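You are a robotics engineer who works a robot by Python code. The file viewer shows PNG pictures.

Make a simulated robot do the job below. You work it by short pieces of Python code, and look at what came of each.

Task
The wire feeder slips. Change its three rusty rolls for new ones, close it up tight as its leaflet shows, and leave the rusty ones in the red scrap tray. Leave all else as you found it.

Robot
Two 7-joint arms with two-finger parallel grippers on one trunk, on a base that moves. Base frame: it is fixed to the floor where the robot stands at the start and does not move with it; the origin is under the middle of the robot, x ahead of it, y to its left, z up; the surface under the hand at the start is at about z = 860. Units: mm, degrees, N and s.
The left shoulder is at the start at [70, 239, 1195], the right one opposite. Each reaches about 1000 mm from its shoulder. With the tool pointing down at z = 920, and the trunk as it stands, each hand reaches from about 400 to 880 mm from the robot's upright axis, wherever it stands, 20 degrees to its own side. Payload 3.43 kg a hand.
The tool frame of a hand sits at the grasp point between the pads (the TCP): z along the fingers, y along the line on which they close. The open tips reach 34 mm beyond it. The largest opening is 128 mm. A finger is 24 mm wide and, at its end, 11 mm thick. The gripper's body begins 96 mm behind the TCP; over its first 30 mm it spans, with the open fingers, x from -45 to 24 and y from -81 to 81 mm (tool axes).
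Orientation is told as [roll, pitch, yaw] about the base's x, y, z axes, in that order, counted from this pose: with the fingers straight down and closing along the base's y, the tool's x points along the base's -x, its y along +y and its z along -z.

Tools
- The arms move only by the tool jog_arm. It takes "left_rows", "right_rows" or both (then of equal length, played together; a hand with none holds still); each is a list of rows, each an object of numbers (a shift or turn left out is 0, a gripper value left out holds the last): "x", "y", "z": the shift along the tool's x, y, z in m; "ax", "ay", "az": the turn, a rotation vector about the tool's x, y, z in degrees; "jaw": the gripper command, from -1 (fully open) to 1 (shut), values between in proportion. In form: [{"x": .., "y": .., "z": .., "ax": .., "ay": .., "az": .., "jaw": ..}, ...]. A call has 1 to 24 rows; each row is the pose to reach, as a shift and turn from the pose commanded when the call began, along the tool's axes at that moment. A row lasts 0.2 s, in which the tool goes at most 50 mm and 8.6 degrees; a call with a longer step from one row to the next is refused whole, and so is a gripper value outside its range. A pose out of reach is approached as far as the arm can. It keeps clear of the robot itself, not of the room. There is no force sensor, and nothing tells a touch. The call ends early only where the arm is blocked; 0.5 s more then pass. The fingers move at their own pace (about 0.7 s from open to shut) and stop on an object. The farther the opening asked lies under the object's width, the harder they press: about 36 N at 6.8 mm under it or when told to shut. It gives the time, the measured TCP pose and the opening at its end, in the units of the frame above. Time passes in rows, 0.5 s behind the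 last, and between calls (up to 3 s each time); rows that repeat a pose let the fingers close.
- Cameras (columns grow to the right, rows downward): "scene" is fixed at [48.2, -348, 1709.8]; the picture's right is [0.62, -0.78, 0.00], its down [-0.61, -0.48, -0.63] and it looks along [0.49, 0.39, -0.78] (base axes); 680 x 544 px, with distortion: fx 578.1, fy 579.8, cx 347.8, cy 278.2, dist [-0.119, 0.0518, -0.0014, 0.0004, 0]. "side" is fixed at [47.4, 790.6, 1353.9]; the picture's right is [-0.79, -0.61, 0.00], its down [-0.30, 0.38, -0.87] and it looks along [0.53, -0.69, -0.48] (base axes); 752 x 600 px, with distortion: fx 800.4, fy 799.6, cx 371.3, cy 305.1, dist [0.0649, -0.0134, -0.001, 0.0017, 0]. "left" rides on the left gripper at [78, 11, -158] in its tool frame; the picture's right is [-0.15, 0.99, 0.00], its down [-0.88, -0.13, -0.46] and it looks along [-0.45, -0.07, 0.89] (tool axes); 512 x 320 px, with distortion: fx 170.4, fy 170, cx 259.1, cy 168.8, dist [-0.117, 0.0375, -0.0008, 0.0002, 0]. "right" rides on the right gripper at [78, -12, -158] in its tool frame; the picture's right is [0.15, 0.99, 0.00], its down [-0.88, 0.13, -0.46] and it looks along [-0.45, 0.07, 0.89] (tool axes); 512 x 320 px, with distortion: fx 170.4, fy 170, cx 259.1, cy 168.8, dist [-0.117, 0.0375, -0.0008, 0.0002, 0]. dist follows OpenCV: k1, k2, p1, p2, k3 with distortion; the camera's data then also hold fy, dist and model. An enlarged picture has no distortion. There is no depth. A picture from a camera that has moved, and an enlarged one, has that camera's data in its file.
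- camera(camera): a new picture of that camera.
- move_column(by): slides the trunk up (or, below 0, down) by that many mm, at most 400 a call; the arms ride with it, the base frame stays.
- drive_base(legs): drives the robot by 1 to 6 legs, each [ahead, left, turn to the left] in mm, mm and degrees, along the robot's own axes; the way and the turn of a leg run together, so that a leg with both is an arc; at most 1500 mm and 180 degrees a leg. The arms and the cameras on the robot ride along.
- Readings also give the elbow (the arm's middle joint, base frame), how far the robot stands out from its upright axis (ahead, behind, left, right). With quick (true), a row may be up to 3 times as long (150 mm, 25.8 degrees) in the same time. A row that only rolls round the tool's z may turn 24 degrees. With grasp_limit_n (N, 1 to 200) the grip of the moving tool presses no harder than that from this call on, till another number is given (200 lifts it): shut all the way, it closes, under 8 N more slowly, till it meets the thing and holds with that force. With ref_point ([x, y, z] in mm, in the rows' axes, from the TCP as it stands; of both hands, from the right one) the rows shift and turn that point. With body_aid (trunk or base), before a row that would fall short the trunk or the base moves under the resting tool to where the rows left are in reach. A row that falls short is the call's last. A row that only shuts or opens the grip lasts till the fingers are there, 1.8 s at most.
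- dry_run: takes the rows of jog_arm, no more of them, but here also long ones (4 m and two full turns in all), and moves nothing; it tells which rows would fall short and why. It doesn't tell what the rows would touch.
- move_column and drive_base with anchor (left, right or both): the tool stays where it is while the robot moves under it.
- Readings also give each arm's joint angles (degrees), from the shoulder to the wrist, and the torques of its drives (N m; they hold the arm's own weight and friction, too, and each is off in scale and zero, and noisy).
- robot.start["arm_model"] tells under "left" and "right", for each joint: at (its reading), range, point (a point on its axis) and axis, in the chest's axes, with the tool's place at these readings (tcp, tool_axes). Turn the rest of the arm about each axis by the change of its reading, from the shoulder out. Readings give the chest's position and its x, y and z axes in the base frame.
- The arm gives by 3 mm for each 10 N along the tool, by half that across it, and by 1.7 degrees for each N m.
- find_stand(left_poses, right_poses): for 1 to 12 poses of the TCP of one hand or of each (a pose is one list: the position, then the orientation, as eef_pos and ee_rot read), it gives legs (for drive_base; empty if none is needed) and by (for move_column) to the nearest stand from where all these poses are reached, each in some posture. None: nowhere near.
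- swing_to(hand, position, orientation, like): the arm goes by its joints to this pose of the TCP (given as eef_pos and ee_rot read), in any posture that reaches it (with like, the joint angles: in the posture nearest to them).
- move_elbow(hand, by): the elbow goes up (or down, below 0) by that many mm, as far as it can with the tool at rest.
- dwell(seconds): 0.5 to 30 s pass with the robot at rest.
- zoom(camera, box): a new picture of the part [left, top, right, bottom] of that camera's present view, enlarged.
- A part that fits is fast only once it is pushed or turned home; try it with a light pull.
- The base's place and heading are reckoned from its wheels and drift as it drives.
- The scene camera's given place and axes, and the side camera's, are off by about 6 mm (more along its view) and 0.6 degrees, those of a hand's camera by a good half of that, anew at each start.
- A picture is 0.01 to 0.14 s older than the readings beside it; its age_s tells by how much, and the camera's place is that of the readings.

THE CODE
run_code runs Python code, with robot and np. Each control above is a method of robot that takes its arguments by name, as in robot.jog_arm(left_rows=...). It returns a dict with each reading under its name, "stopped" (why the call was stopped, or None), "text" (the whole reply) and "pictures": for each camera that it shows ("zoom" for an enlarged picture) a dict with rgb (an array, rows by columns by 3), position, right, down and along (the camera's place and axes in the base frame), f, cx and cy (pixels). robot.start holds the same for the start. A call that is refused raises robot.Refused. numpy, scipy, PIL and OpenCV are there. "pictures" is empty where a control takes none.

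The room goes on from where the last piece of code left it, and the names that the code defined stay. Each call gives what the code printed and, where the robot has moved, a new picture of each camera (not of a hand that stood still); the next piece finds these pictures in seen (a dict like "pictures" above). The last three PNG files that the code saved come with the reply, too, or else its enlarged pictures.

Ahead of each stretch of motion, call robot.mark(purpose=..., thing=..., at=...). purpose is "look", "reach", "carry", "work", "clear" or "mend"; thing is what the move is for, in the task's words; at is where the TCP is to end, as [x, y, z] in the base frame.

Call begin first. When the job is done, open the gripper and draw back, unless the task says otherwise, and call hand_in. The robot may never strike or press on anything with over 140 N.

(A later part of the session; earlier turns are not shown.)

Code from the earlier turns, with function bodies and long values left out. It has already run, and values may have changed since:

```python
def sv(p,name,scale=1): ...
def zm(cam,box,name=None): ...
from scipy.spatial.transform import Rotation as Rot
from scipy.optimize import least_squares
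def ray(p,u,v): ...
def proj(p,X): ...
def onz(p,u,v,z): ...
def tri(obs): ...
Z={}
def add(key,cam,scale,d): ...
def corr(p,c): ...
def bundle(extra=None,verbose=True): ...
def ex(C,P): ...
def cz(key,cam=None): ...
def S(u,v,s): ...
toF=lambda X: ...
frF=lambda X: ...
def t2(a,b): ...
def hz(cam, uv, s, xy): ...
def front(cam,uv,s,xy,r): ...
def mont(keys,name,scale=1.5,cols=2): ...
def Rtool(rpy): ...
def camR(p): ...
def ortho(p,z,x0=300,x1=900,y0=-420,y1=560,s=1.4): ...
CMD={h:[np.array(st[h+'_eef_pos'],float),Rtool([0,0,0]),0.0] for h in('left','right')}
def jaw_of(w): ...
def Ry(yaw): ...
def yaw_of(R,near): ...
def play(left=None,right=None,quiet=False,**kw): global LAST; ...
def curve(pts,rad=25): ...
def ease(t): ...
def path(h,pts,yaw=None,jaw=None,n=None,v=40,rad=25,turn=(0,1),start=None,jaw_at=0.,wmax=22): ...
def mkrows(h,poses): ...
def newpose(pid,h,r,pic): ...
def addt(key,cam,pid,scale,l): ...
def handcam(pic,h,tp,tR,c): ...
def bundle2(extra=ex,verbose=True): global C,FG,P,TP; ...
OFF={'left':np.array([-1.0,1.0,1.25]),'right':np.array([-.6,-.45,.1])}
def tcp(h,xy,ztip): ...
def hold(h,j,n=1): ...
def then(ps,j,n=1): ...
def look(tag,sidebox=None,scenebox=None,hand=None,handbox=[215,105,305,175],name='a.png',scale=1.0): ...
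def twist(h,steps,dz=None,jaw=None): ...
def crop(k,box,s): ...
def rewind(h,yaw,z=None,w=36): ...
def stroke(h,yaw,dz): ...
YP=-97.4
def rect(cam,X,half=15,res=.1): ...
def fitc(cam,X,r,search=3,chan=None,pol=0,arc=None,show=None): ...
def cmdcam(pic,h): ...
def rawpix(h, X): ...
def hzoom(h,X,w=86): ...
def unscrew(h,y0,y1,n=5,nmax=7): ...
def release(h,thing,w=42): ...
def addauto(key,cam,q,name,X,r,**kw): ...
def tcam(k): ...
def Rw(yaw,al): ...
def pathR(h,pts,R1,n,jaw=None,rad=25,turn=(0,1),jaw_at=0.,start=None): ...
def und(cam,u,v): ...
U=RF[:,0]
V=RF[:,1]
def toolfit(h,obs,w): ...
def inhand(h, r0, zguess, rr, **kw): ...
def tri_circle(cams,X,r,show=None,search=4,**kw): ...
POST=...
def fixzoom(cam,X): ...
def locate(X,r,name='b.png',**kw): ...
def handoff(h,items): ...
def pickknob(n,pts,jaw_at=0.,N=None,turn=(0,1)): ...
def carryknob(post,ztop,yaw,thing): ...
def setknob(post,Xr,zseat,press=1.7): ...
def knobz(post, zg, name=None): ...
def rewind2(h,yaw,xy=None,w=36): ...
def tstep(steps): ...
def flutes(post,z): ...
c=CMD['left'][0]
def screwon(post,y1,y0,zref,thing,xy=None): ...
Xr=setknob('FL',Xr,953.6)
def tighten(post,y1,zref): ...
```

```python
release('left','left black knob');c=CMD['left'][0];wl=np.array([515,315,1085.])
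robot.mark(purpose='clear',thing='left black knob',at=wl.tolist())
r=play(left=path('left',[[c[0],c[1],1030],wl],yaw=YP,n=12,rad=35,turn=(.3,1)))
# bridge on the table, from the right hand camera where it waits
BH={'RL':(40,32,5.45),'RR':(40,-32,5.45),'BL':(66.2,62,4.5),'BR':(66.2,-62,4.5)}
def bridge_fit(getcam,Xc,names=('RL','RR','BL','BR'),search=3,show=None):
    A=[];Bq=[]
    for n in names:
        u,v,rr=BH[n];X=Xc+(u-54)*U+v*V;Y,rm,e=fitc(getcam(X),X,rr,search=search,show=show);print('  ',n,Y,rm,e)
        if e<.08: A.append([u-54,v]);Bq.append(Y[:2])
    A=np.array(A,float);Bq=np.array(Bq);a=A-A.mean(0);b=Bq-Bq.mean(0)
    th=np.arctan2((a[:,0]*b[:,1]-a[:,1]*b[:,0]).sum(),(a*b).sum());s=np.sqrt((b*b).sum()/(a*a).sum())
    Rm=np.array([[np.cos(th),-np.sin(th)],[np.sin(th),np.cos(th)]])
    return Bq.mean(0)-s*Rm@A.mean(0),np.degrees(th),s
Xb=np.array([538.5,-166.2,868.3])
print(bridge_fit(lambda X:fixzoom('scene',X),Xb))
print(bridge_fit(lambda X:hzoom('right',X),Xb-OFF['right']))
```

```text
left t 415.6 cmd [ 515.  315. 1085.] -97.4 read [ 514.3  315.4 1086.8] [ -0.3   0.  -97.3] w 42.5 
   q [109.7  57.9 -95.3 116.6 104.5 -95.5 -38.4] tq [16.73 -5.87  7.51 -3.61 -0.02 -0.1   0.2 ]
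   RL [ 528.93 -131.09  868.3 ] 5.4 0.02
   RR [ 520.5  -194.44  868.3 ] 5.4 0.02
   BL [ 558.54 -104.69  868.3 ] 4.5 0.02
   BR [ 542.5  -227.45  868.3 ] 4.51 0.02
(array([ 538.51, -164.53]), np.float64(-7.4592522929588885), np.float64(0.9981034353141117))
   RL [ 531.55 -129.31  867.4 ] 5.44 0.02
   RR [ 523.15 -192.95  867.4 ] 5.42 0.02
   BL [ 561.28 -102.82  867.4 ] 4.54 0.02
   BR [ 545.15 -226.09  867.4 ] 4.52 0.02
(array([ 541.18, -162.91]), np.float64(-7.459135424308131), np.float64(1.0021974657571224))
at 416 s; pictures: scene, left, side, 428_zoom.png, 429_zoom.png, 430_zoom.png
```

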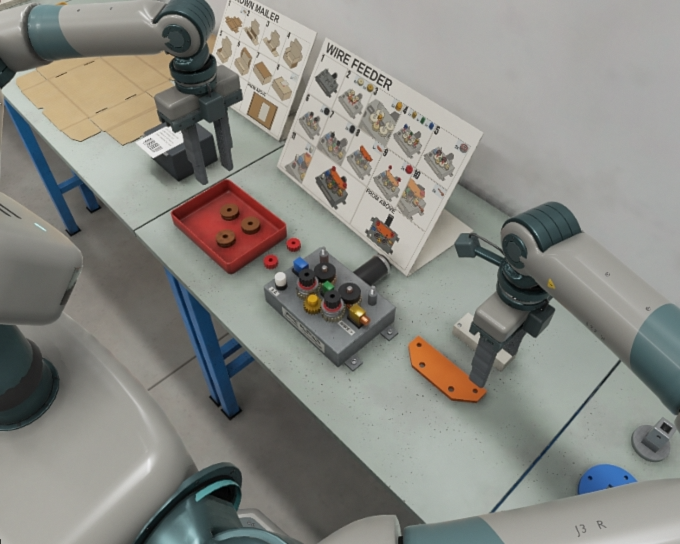

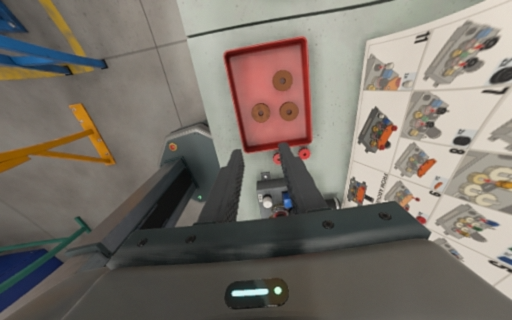

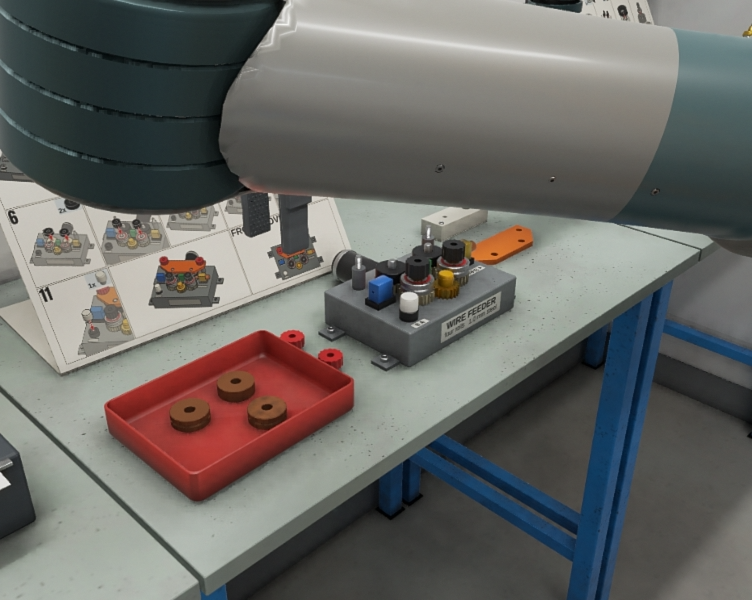

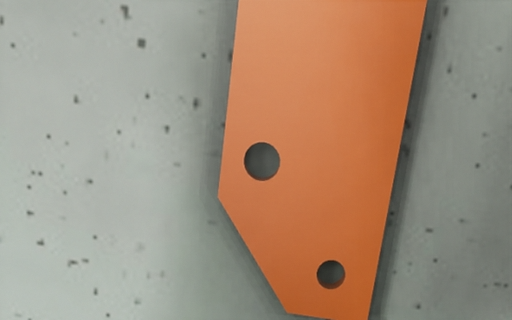

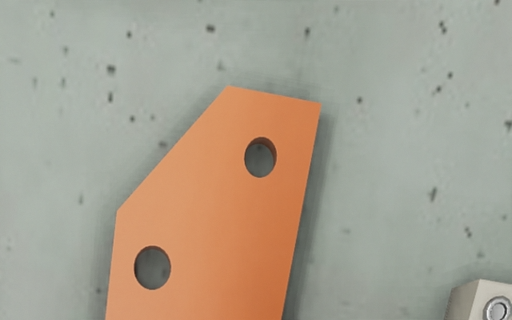

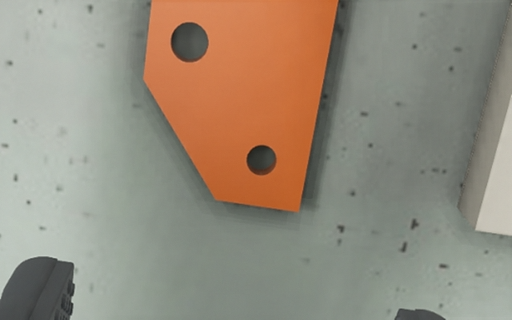

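```python
g=np.array([540.4,-163.2,896.4])
robot.mark(purpose='reach',thing='orange bridge',at=g.tolist())
r=play(right=then(path('right',[g+[0,0,55],g+[0,0,4]],n=9,rad=30)+[(g+[0,0,1.5],Ry(YP),None),(g,Ry(YP),None)],1))
assert 49<r['right_grip_width']<54
ih=bridge_fit(lambda X:hzoom('right',X),g+[0,0,-29.5]);print(ih[0]-g[:2],ih[1:])
BRP=frF([54,0,0]);t=tcp('right',BRP,947.2+2.5+3.5)-np.r_[ih[0]-g[:2],0];print(t)
robot.mark(purpose='carry',thing='orange bridge, onto its studs',at=(t-[0,0,17]).tolist())
r=play(right=path('right',[[g[0],g[1],1015],[t[0],t[1],1015],t+[0,0,4]],n=20,rad=28)+[(t+[0,0,1.5],Ry(YP),None),(t,Ry(YP),None)])
Z['scene_d']=zm('scene',[285,220,395,310]);Z['side_d']=zm('side',[335,195,460,295]);mont(['scene_d','side_d'],'a.png',1.2)
```

```text
right t 418.9 cmd [ 540.4 -163.2  896.4] -97.4 read [ 538.3 -164.9  897.9] [  0.   -0.2 -97.3] w 51.3 
   q [  93.    37.5 -105.3  114.4  -93.7   76.9   -5.7] tq [23.14 -1.08 10.87 -1.49 -0.16  0.13  0.03]
   RL [ 530.63 -129.97  866.9 ] 5.4 0.02
   RR [ 522.32 -193.09  866.9 ] 5.39 0.02
   BL [ 560.2  -103.71  866.9 ] 4.51 0.02
   BR [ 544.05 -226.01  866.9 ] 4.48 0.01
[-0.21 -0.11] (np.float64(-7.511213038840463), np.float64(0.9943530963699467))
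[555.11  62.67 986.3 ]
right t 424.3 cmd [555.11  62.67 986.3 ] -97.4 read [552.8  62.3 987.3] [  0.   -0.3 -97.3] w 51.3 
   q [ 99.4   8.3 -98.8  95.9 -81.6  81.9   3.6] tq [25.78  1.07 12.04 -2.65 -0.14  0.   -0.01]
at 424 s; pictures: scene, right, side, a.png
```

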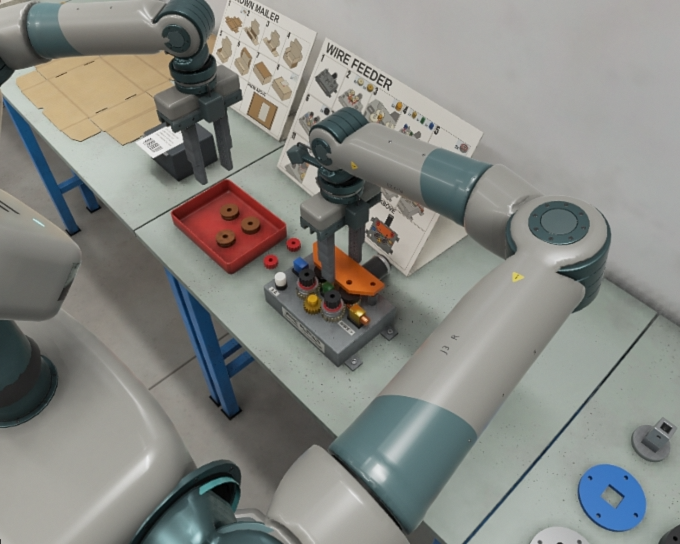

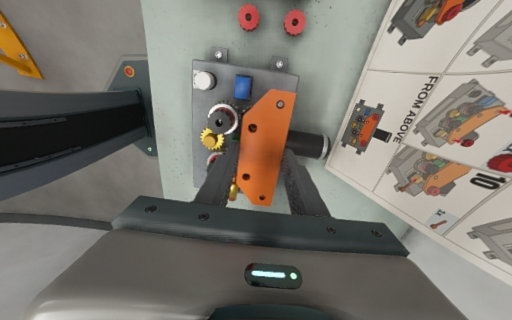

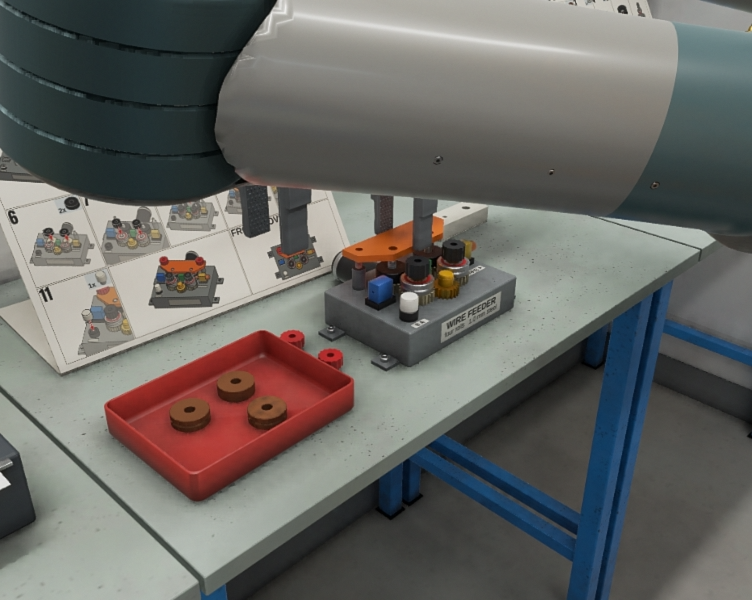

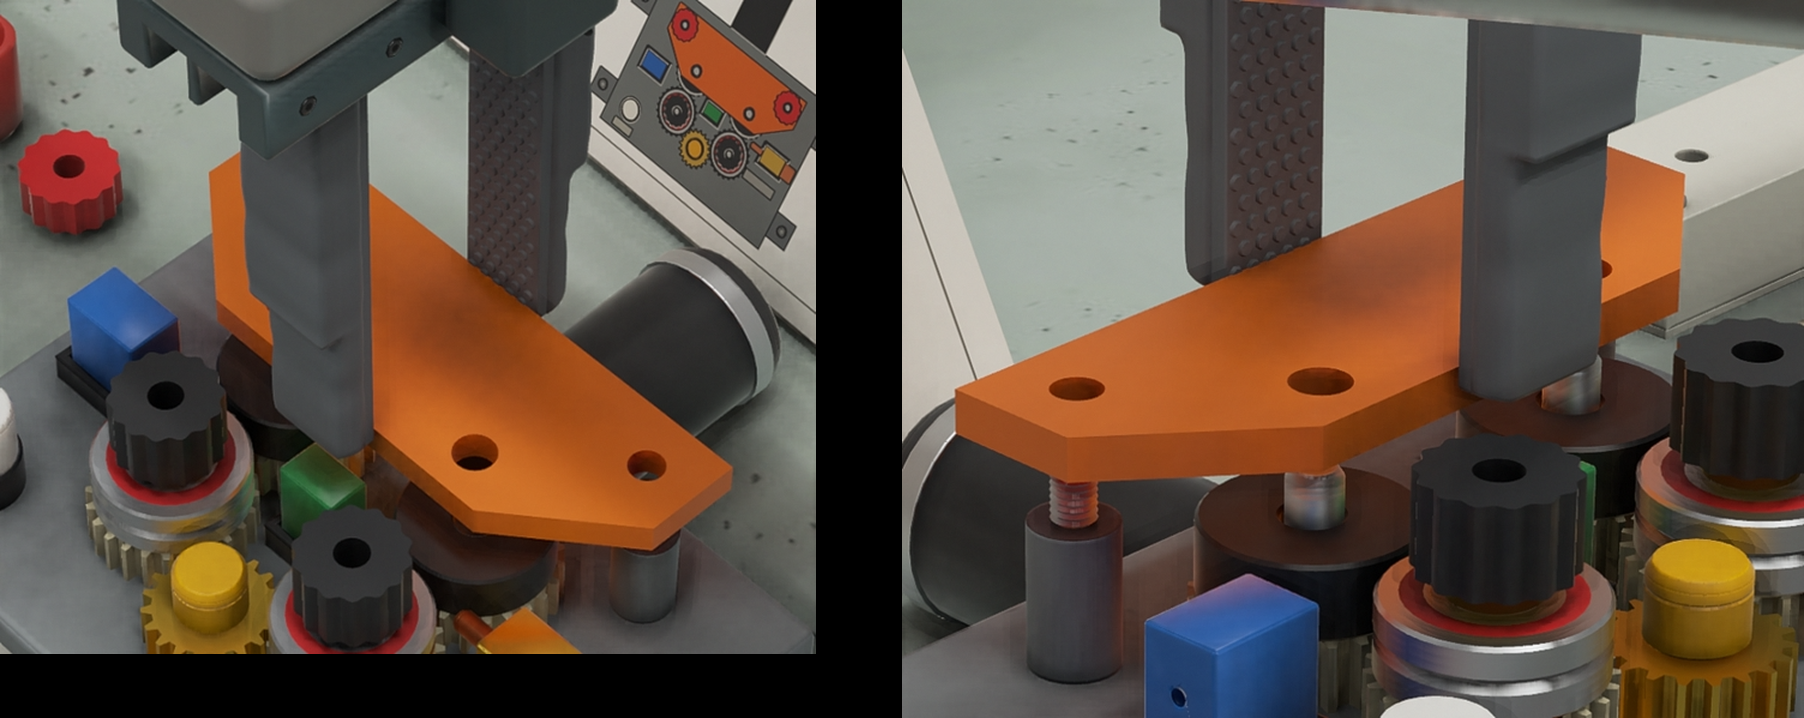

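```python
def bridge_pose(zg):
    ob=[]
    for cam,names in(('scene',('RR','BR')),('side',('RL','BL'))):
        for n in names:
            X=np.r_[POST[n],zg];q=fixzoom(cam,X);Y,rm,e=fitc(q,X,BH[n][2],search=3);ob.append((q,n,proj(q,Y)));print('  ',cam,n,Y-X,rm,e)
    c0=np.r_[BRP[:2],zg]
    def f(x):
        R=Rot.from_rotvec(np.radians(x[3:])).as_matrix()
        return np.r_[np.concatenate([(proj(q,c0+x[:3]+R@(np.r_[POST[n],zg]-c0))-uv)*np.linalg.norm(c0-q['position'])/q['f']/.15 for q,n,uv in ob]),x[3:5]/.4]
    s=least_squares(f,np.zeros(6));print('res',np.abs(s.fun).max().round(1));return s.x[:2],zg+s.x[2],s.x[3:]
d,zb,rot=bridge_pose(958);print(d,zb,rot)
Z['right_d']=zm('right',[240,80,326,134]);sv(Z['right_d'],'a.png',1.5)
```

```text
scene RR [-1.98 -0.31  0.  ] 5.38 0.02
   scene BR [-2.31 -0.32  0.  ] 4.51 0.02
   side RL [-2.82  3.14  0.  ] 5.4 0.02
   side BL [-3.15  3.29  0.  ] 4.52 0.02
res 0.5
[-0.99  0.39] 956.4093023110478 [-0.06  0.21 -0.2 ]
at 424 s; pictures: a.png
```

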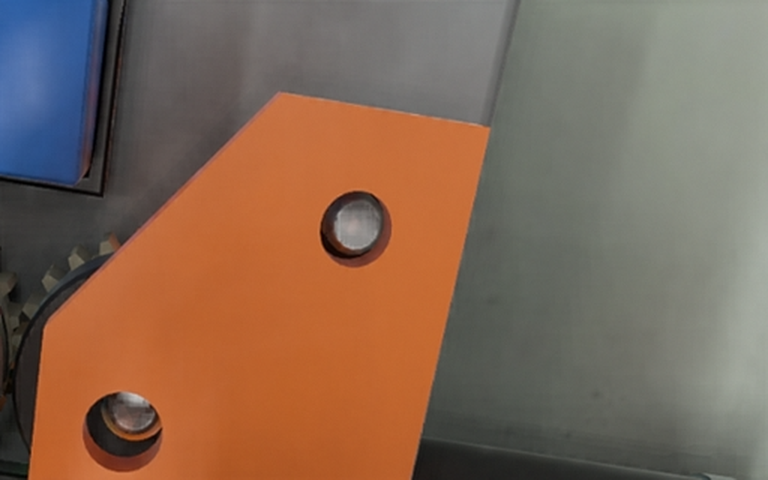

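```python
YB=YP+.15
a=CMD['right'][0]+np.r_[-d,-.4];b=a+[0,0,-5]
r=play(right=[(a,Ry(YB),None),(a,Ry(YB),None)]+path('right',[b],n=3,start=(a,YB)))
d,zb,rot=bridge_pose(951.2);print(d,zb,rot)
Z['scene_d']=zm('scene',[285,220,395,310]);Z['side_d']=zm('side',[335,195,460,295]);mont(['scene_d','side_d'],'a.png',1.0)
```

```text
right t 425.7 cmd [556.1   62.28 980.9 ] -97.2 read [554.8  61.5 982.9] [ -0.1  -0.3 -97.3] w 51.3 
   q [ 98.9   8.4 -99.1  95.5 -82.   81.7   3.2] tq [25.98  1.8  11.69 -3.49 -0.55  0.01 -0.14]
   scene RR [1.22 0.29 0.  ] 5.39 0.02
   scene BR [0.95 0.29 0.  ] 4.51 0.02
   side RL [ 2.06 -1.34  0.  ] 5.43 0.02
   side BL [ 1.87 -0.99  0.  ] 4.53 0.02
res 0.7
[ 0.9 -0.1] 951.862254057294 [-0.06  0.2  -0.34]
at 426 s; pictures: scene, right, side, a.png
```

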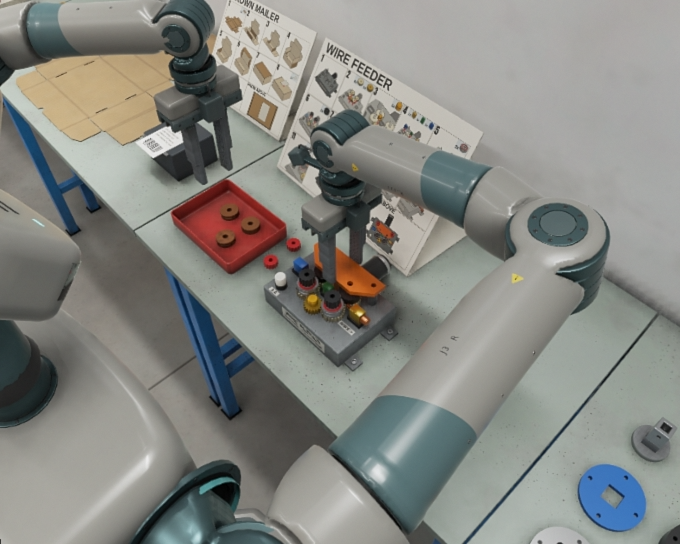

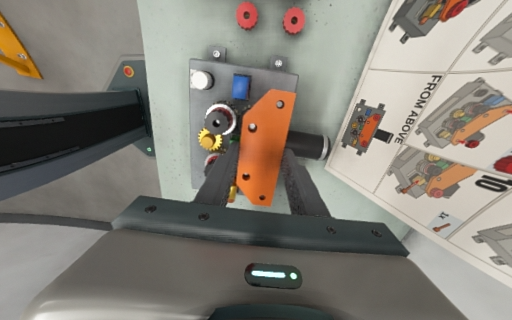

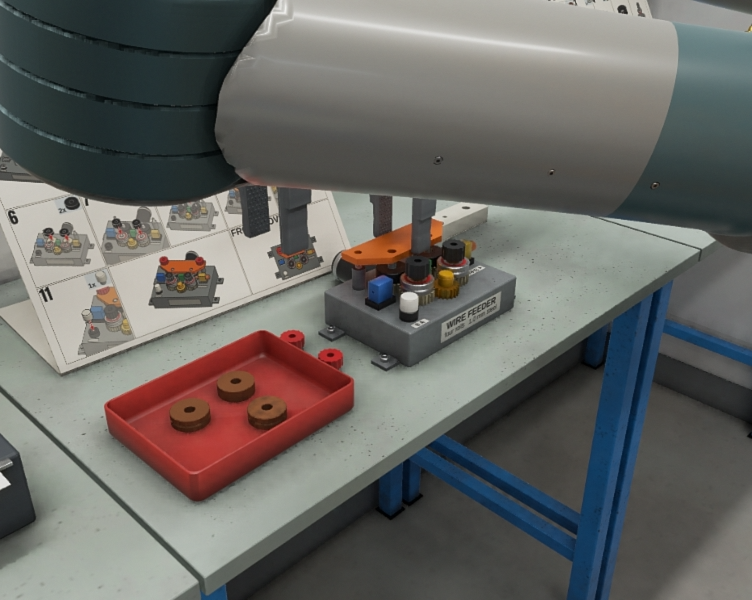

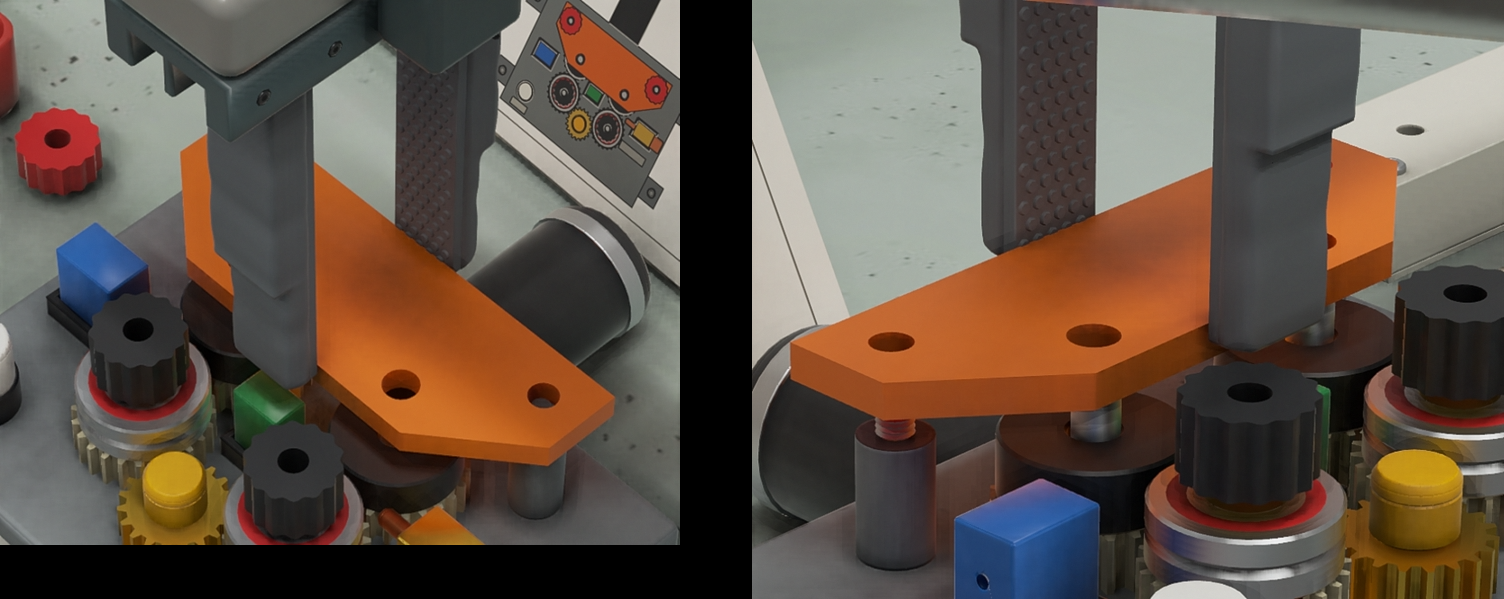

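```python
YB+=.1
a=CMD['right'][0]+[-.75,.05,-1.5];b=a+[0,0,-4.5]
r=play(right=[(a,Ry(YB),None)]+path('right',[b],n=3,start=(a,YB)))
d,zb,rot=bridge_pose(946);print(d,zb,rot)
if zb<947:
    r=play(right=path('right',[CMD['right'][0]+[0,0,940.35-zb-.7]],n=3))
    d,zb,rot=bridge_pose(940.4);print(d,zb,rot)
Z['scene_d']=zm('scene',[285,220,395,310]);Z['side_d']=zm('side',[335,195,460,295]);mont(['scene_d','side_d'],'a.png',1.0)
```

```text
right t 426.8 cmd [555.35  62.33 974.9 ] -97.2 read [554.7  62.1 976.1] [  0.   -0.3 -97.3] w 51.3 
   q [ 98.5   8.3 -99.4  95.7 -82.5  81.4   3.5] tq [25.88  1.35 11.8  -2.56 -0.21 -0.08 -0.05]
   scene RR [0.57 0.43 0.  ] 5.41 0.02
   scene BR [0.31 0.51 0.  ] 4.5 0.03
   side RL [0.54 0.68 0.  ] 5.42 0.02
   side BL [0.25 0.9  0.  ] 4.58 0.06
res 0.7
[0.56 0.5 ] 945.8642537531548 [-0.04  0.18 -0.08]
right t 427.6 cmd [555.35  62.33 968.69] -97.2 read [554.7  62.1 970.5] [  0.   -0.3 -97.3] w 51.3 
   q [ 98.1   8.2 -99.6  95.7 -83.   81.    3.6] tq [25.14 -0.08 10.82 -2.61 -0.19  0.1   0.01]
   scene RR [0.66 0.38 0.  ] 5.42 0.02
   scene BR [0.14 0.54 0.  ] 4.34 0.17
   side RL [0.64 0.48 0.  ] 5.42 0.03
   side BL [0.4  0.72 0.  ] 4.52 0.12
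res 1.5
[0.54 0.44] 940.3298274965073 [-0.02  0.24 -0.16]
at 428 s; pictures: scene, right, side, a.png
```

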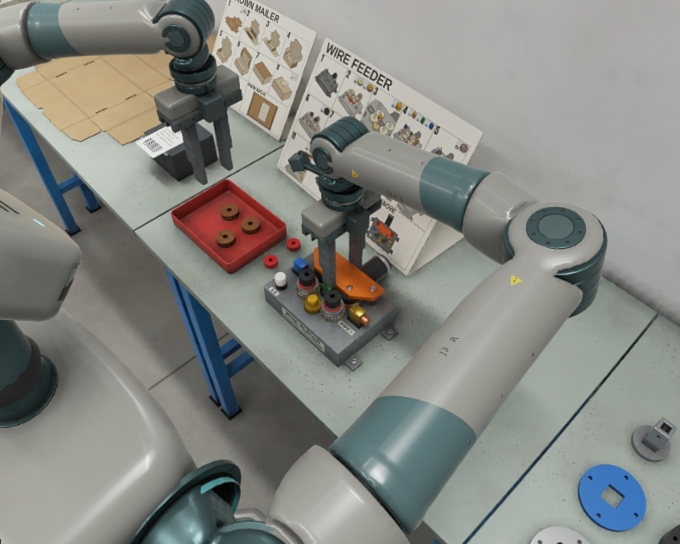

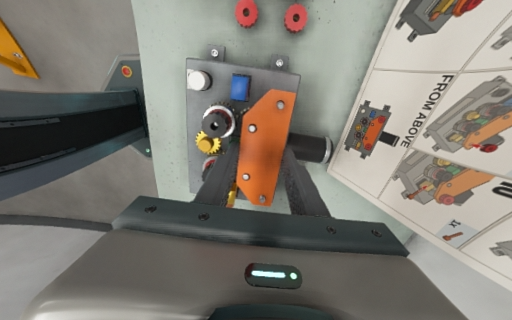

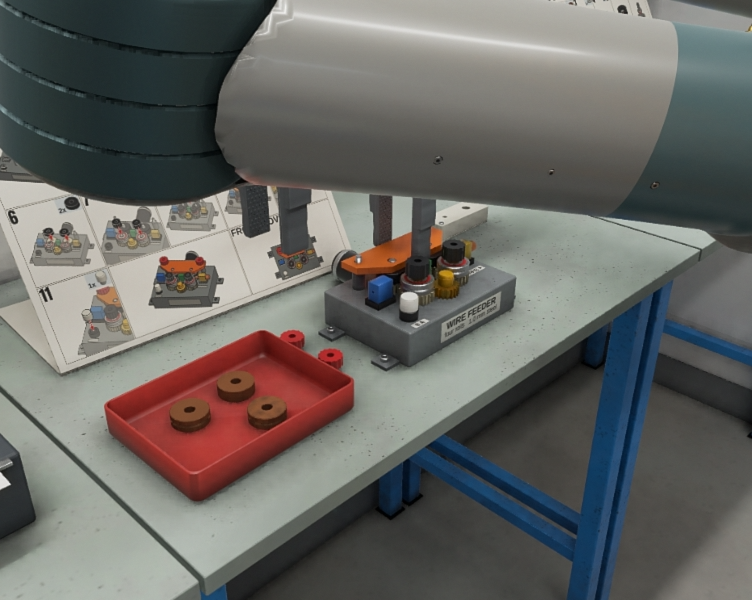

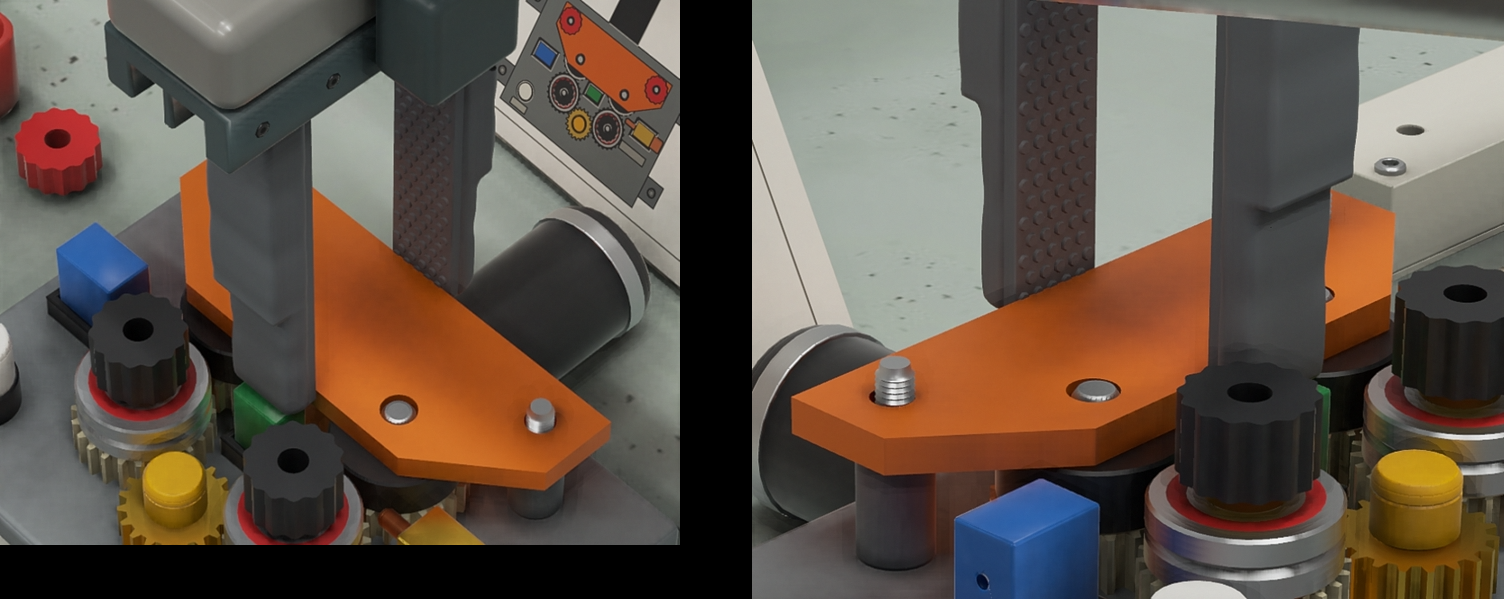

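```python
release('right','orange bridge',w=61);c=CMD['right'][0];wr=np.array([500,-290,1090.])
robot.mark(purpose='clear',thing='orange bridge',at=wr.tolist())
r=play(right=path('right',[[c[0],c[1],1035],wr],yaw=YP,jaw=-1,jaw_at=.35,n=14,rad=30))
d,zb,rot=bridge_pose(940.4);print(d,zb,rot)
OFF['left']=np.array([-1.3,0.6,2.5])
inh=pickknob('redR',[(None,None,1000)],N=10)
Xr=carryknob('BR',947.2+2.5+17,80,'red knob, to the right stud of the bridge')
```

```text
right t 431.9 cmd [ 500. -290. 1090.] -97.4 read [ 498.  -293.8 1090.9] [  0.    0.1 -97.3] w 128.2 
   q [109.8  56.7 -94.3 120.4 -74.6  94.9 -18.7] tq [18.36 -5.49 10.44 -3.38 -0.16  0.   -0.01]
   scene RR [0.08 0.15 0.  ] 5.44 0.02
   scene BR [0.06 0.45 0.  ] 4.54 0.1
   side RL [-0.06  1.32  0.  ] 5.48 0.06
   side BL [0.35 0.68 0.  ] 4.56 0.1
res 0.8
[0.45 0.57] 939.989324102069 [ 0.14 -0.32 -0.02]
left t 434.5 cmd [534.67 222.5  915.55] -97.4 read [534.5 222.7 916.5] [ -0.4   0.  -97.3] w 42.5 
   q [  93.9   45.8 -103.2  116.8   87.8  -79.6  -26.4] tq [18.92 -0.35  7.65 -1.28  0.04  0.1   0.19]
[534.67 222.5  874.25] [535.41 221.96 874.25] 4.35 0.02
left t 436.7 cmd [535.41 221.96 897.55] -97.4 read [535.6 222.8 900.2] [ -0.4   0.  -97.3] w 25.3 
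   q [  92.1   45.5 -103.7  116.1   86.   -78.5  -26.5] tq [20.   -1.26  7.43 -1.1   0.11 -0.08  0.18]
in hand [ 0.24 -0.12 23.3 ] 4.34 0.03
left t 443.0 cmd [558.83  -2.29 987.5 ] 80.0 read [557.4  -2.  989.6] [ 0.2 -0.3 79.8] w 25.3 
   q [ 104.7   15.1 -105.4  101.3  101.8  -76.4  162.7] tq [23.88  0.68  7.78 -3.24  0.1   0.08  0.2 ]
   [557.45  -1.89 966.7 ] 4.25 0.07
   [557.93  -2.56 966.7 ] 4.21 0.05
[557.43  -1.94 966.94] [0.1 0.1] to go [0.11 0.25]
at 443 s; pictures: scene, right, left, side, b.png
```

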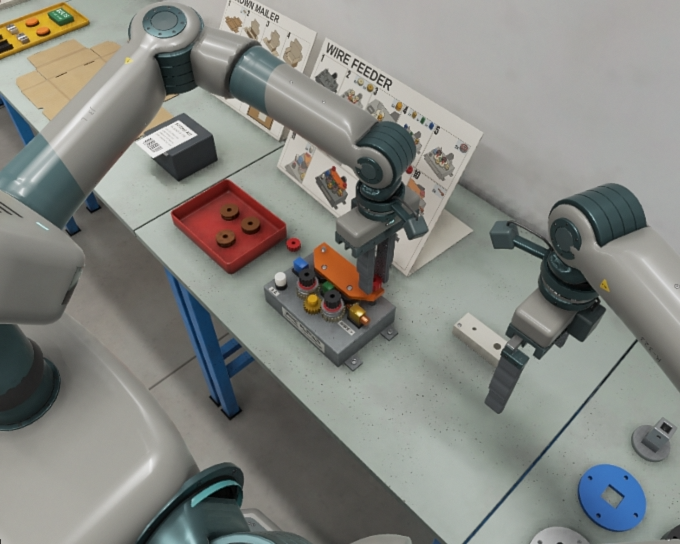

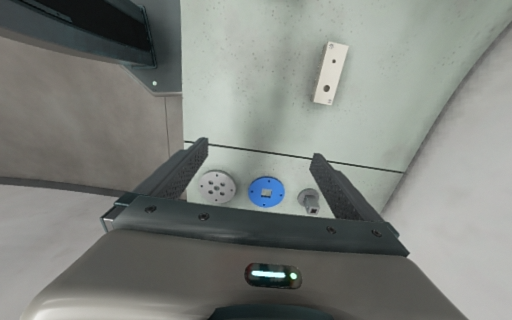

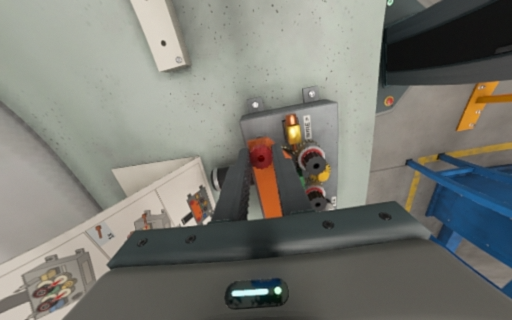

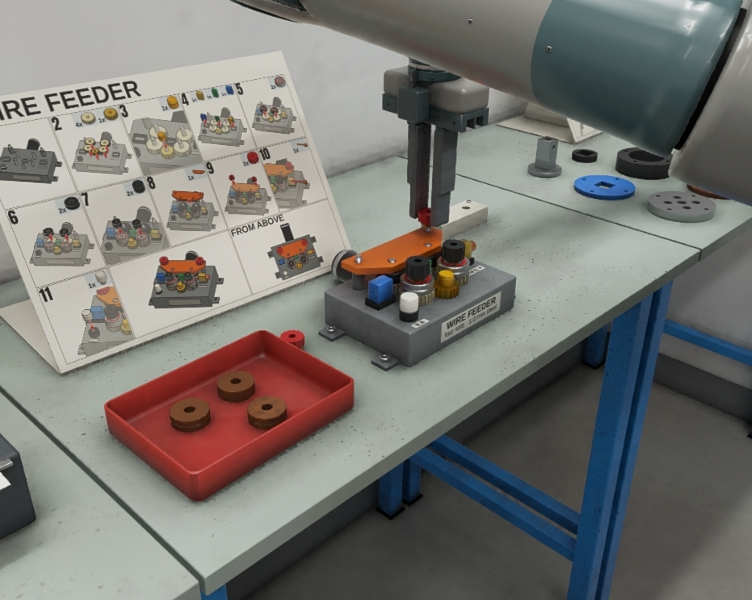

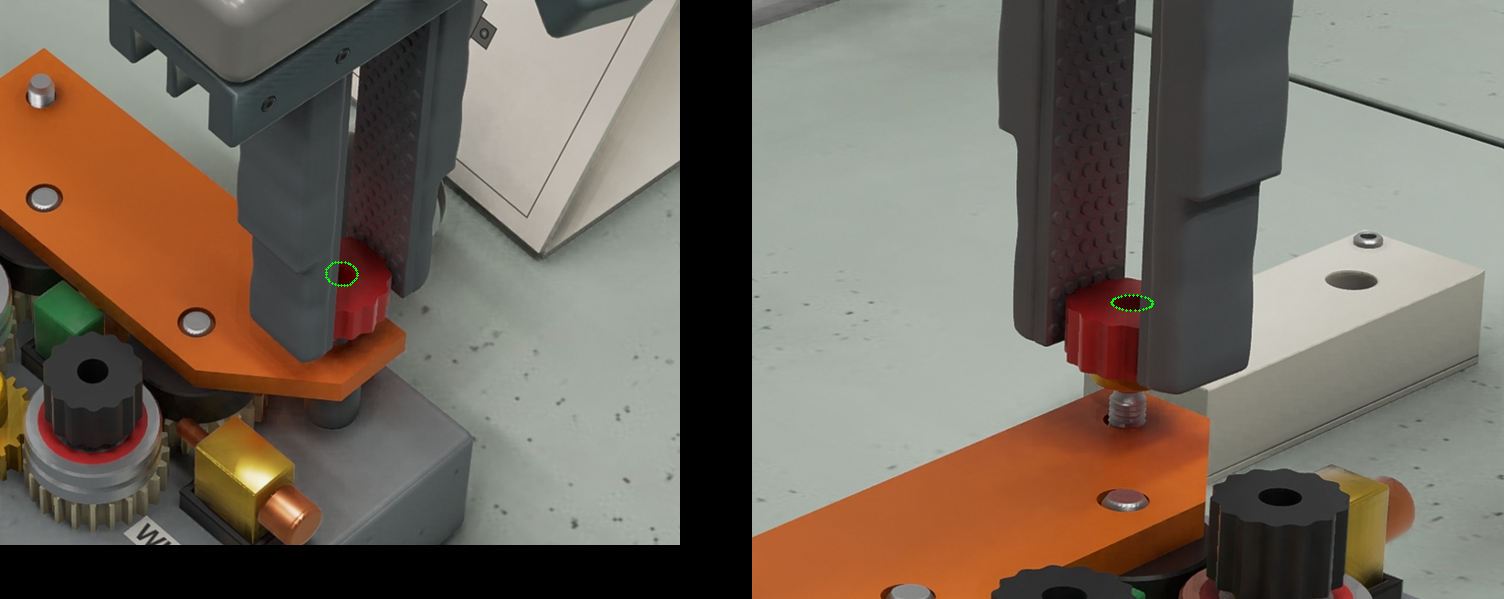

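```python
Xr=setknob('BR',Xr,957.2)
assert np.linalg.norm(Xr[:2]-POST['BR'])<.7 and Xr[2]<962.9
screwon('BR',80,-242,957.2,'screw on the right red knob')
tighten('BR',80,957.2)
```

```text
left t 444.1 cmd [558.94  -2.04 981.16] 80.0 read [556.9  -0.5 985.9] [ 0.2 -0.2 79.7] w 24.8 
   q [ 104.3   15.1 -105.6  101.4  101.3  -76.1  162.7] tq [21.23  0.27  6.05 -3.2   0.23 -0.48  0.12]
   [557.12  -2.13 962.5 ] 4.13 0.06
   [557.1   -0.85 962.5 ] 4.13 0.08
[557.63  -1.82 961.96] [0.1 0.1] off [-0.1   0.13] above seat 4.758244050082226
0 expected 961.08 [(962.96, 0.1, 3.95, 0.16), (961.05, 0.12, 4.32, 0.02)] tq 22.23 0.09 w 24.7 q7 -157.6
1 expected 959.96 [(961.26, 0.78, 4.05, 0.18), (959.95, 0.07, 4.3, 0.02)] tq 23.71 0.12 w 24.7 q7 -157.4
2 expected 958.84 [(958.87, 0.57, 4.02, 0.25), (958.83, 0.04, 4.31, 0.02)] tq 23.54 0.12 w 25.5 q7 -157.3
3 expected 957.72 [(956.83, 0.8, 4.16, 0.33), (957.7, 0.06, 4.31, 0.02)] tq 23.57 0.09 w 26.1 q7 -157.5
yaw -98.0 lag 0.2 tq7 -0.16 w 26.1
yaw -110.0 lag 0.4 tq7 0.06 w 25.1
yaw -122.0 lag 0.8 tq7 -0.35 w 24.2
total 202 [(956.75, 0.11, 4.33, 0.02), (956.28, 0.39, 4.34, 0.22)] ref 957.2
at 481 s; pictures: scene, left, side, b.png
```

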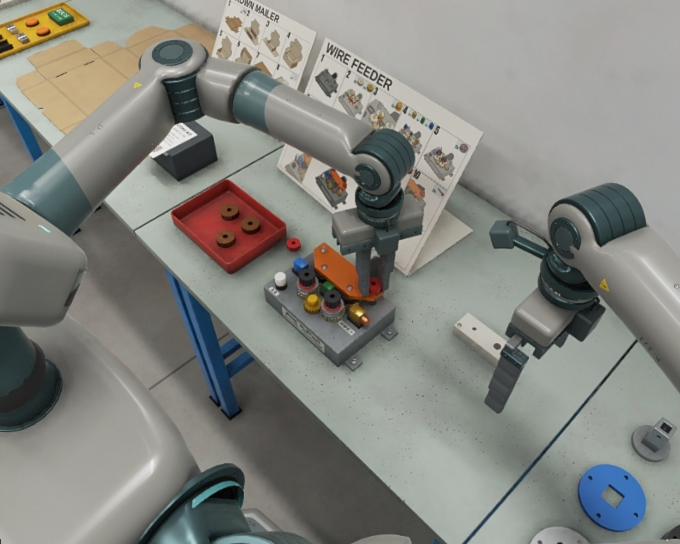

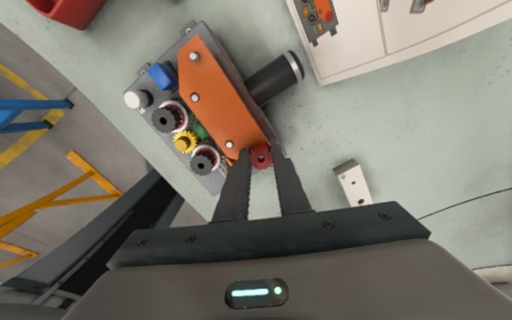

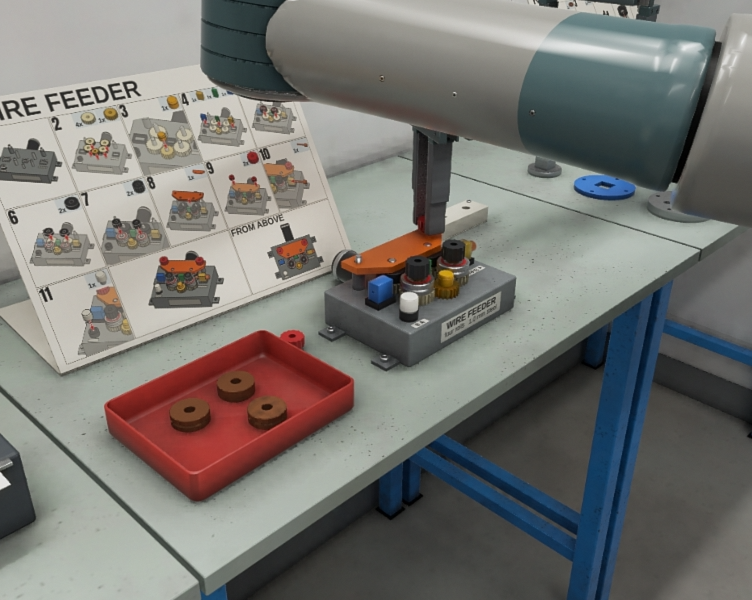

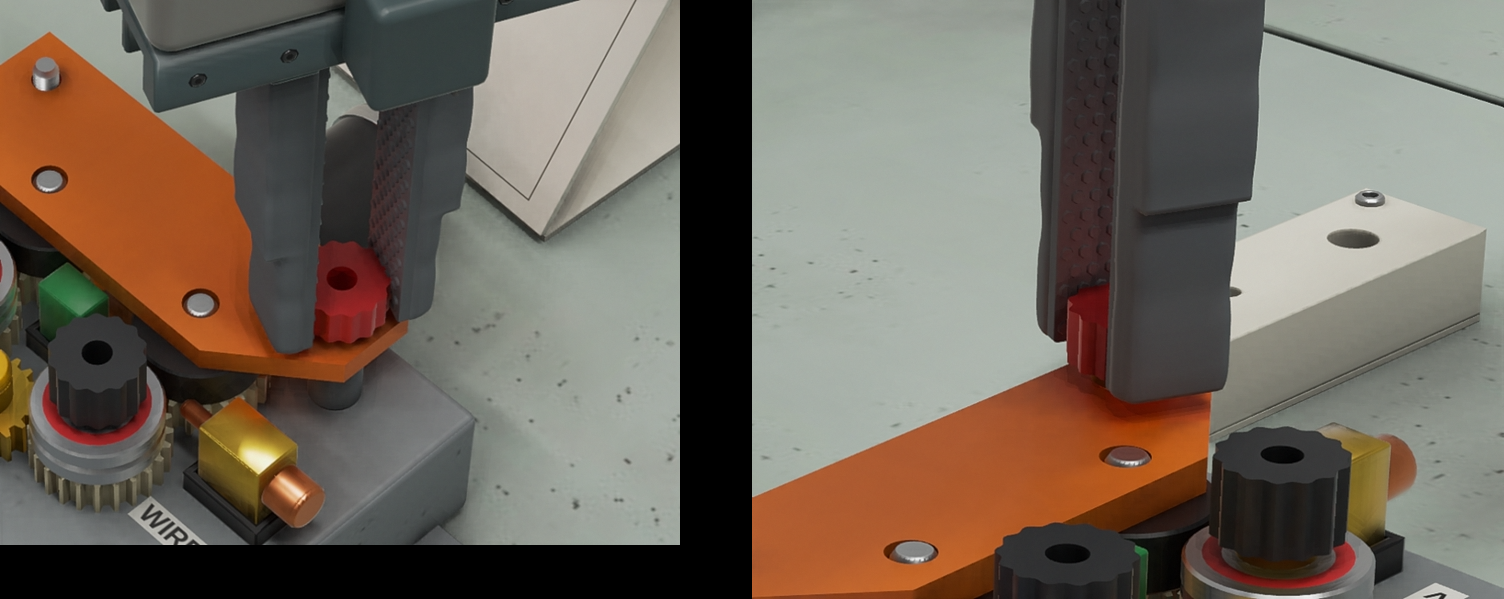

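```python
release('left','right red knob');c=CMD['left'][0]
inh=pickknob('redL',[(c[0],c[1],1015),(None,None,1015)],N=14,turn=(.15,.8))
Xr=carryknob('BL',947.2+2.5+17,82,'red knob, to the left stud of the bridge')
```

```text
left t 485.9 cmd [595.43 218.29 915.59] -97.4 read [594.3 218.2 918.3] [ -0.2   0.2 -97.3] w 42.4 
   q [ 92.2  41.7 -99.9 105.   89.4 -81.5 -34.1] tq [21.16 -1.4   8.36 -1.67  0.17 -0.03  0.1 ]
[595.43 218.29 874.29] [596.05 218.23 874.29] 4.32 0.02
left t 487.6 cmd [596.05 218.23 897.59] -97.4 read [595.5 218.8 897.6] [ -0.3   0.2 -97.3] w 26.2 
   q [  90.5   41.5 -100.3  104.4   87.9  -80.3  -34.3] tq [22.31 -0.39  8.59 -1.42  0.18 -0.08  0.14]
in hand [-0.31 -0.18 23.3 ] 4.34 0.02
left t 492.8 cmd [574.64 120.6  987.5 ] 82.0 read [574.2 120.4 989.4] [ 0.1  0.  81.8] w 26.2 
   q [ 102.1   31.  -102.4  106.9   98.2  -81.2  156. ] tq [21.9  -1.5   7.92 -2.45  0.06  0.1   0.19]
   [573.23 121.29 966.7 ] 4.31 0.03
   [573.64 121.26 966.7 ] 4.06 0.08
[573.42 121.39 966.69] [0.1 0.1] to go [-0.07 -0.19]
at 493 s; pictures: scene, left, side, b.png
```

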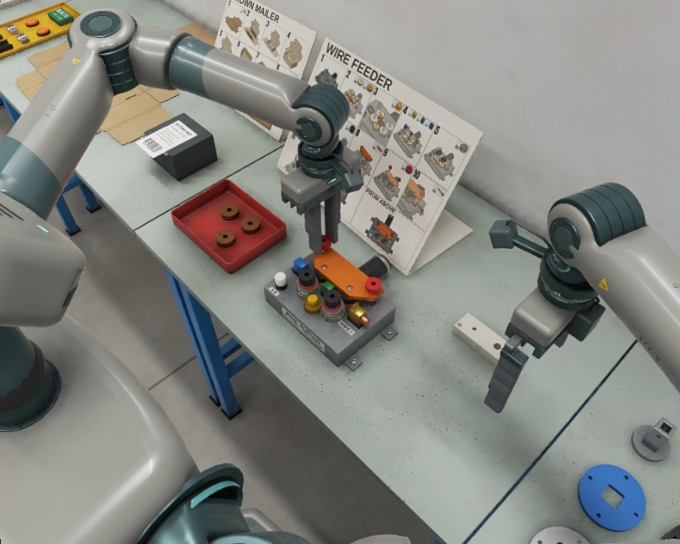

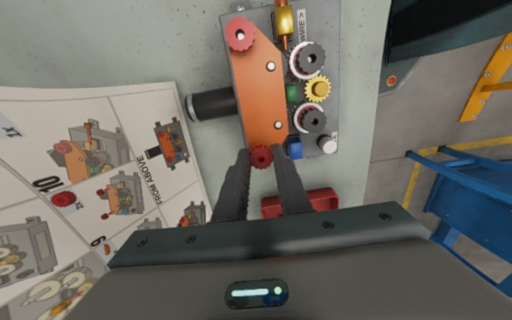

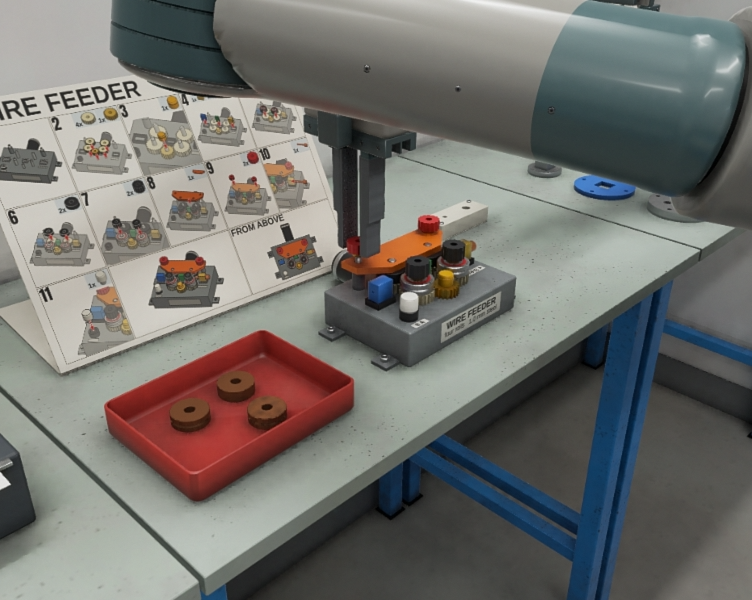

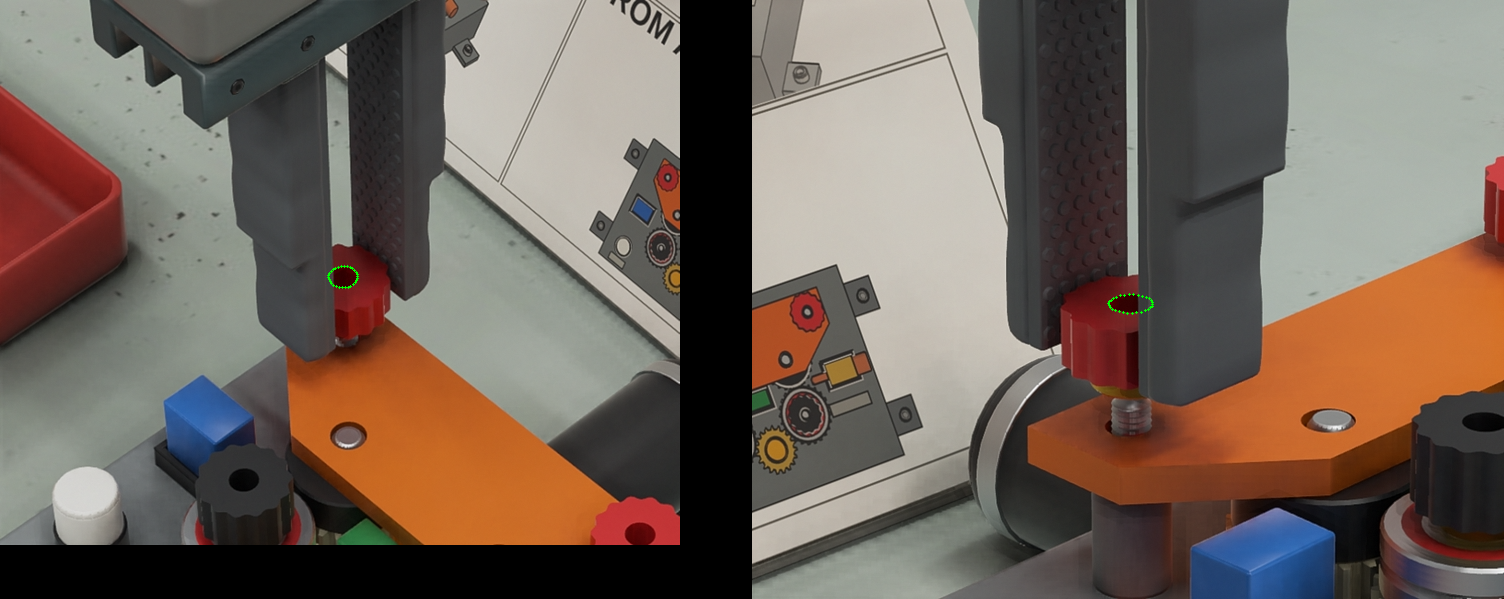

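```python
Xr=setknob('BL',Xr,957.2)
assert np.linalg.norm(Xr[:2]-POST['BL'])<.7 and Xr[2]<962.9
screwon('BL',82,-240,957.2,'screw on the left red knob')
tighten('BL',82,957.2)
```

```text
left t 494.5 cmd [574.57 120.41 981.41] 82.0 read [573.3 120.8 984.1] [ 0.   0.  81.8] w 26.2 
   q [ 101.7   31.  -102.6  106.9   97.6  -80.9  156. ] tq [20.65 -1.57  7.54 -3.28 -0.04  0.21  0.12]
   [573.02 121.18 962.5 ] 4.34 0.04
   [573.25 122.06 962.5 ] 4.1 0.07
[573.51 121.53 962.1 ] [0.2 0.2] off [-0.17 -0.34] above seat 4.899306719363153
0 expected 961.08 [(959.11, 1.15, 4.41, 0.19), (961.03, 0.15, 4.31, 0.02)] tq 19.51 0.13 w 26.2 q7 -164.6
1 expected 959.96 [(956.88, 0.26, 4.38, 0.23), (959.93, 0.15, 4.31, 0.03)] tq 23.6 0.08 w 25.8 q7 -164.9
2 expected 958.84 [(956.74, 1.45, 4.27, 0.18), (958.79, 0.17, 4.32, 0.02)] tq 20.45 0.16 w 24.7 q7 -164.8
3 expected 957.72 [(954.88, 0.57, 4.1, 0.14), (957.66, 0.16, 4.32, 0.02)] tq 22.93 0.13 w 24.5 q7 -165.1
yaw -96.0 lag 0.5 tq7 -0.17 w 24.4
yaw -108.0 lag 1.0 tq7 -0.43 w 24.2
total 190 [(957.21, 0.17, 4.32, 0.03), (957.12, 0.06, 4.5, 0.13)] ref 957.2
at 530 s; pictures: scene, left, side, b.png
```

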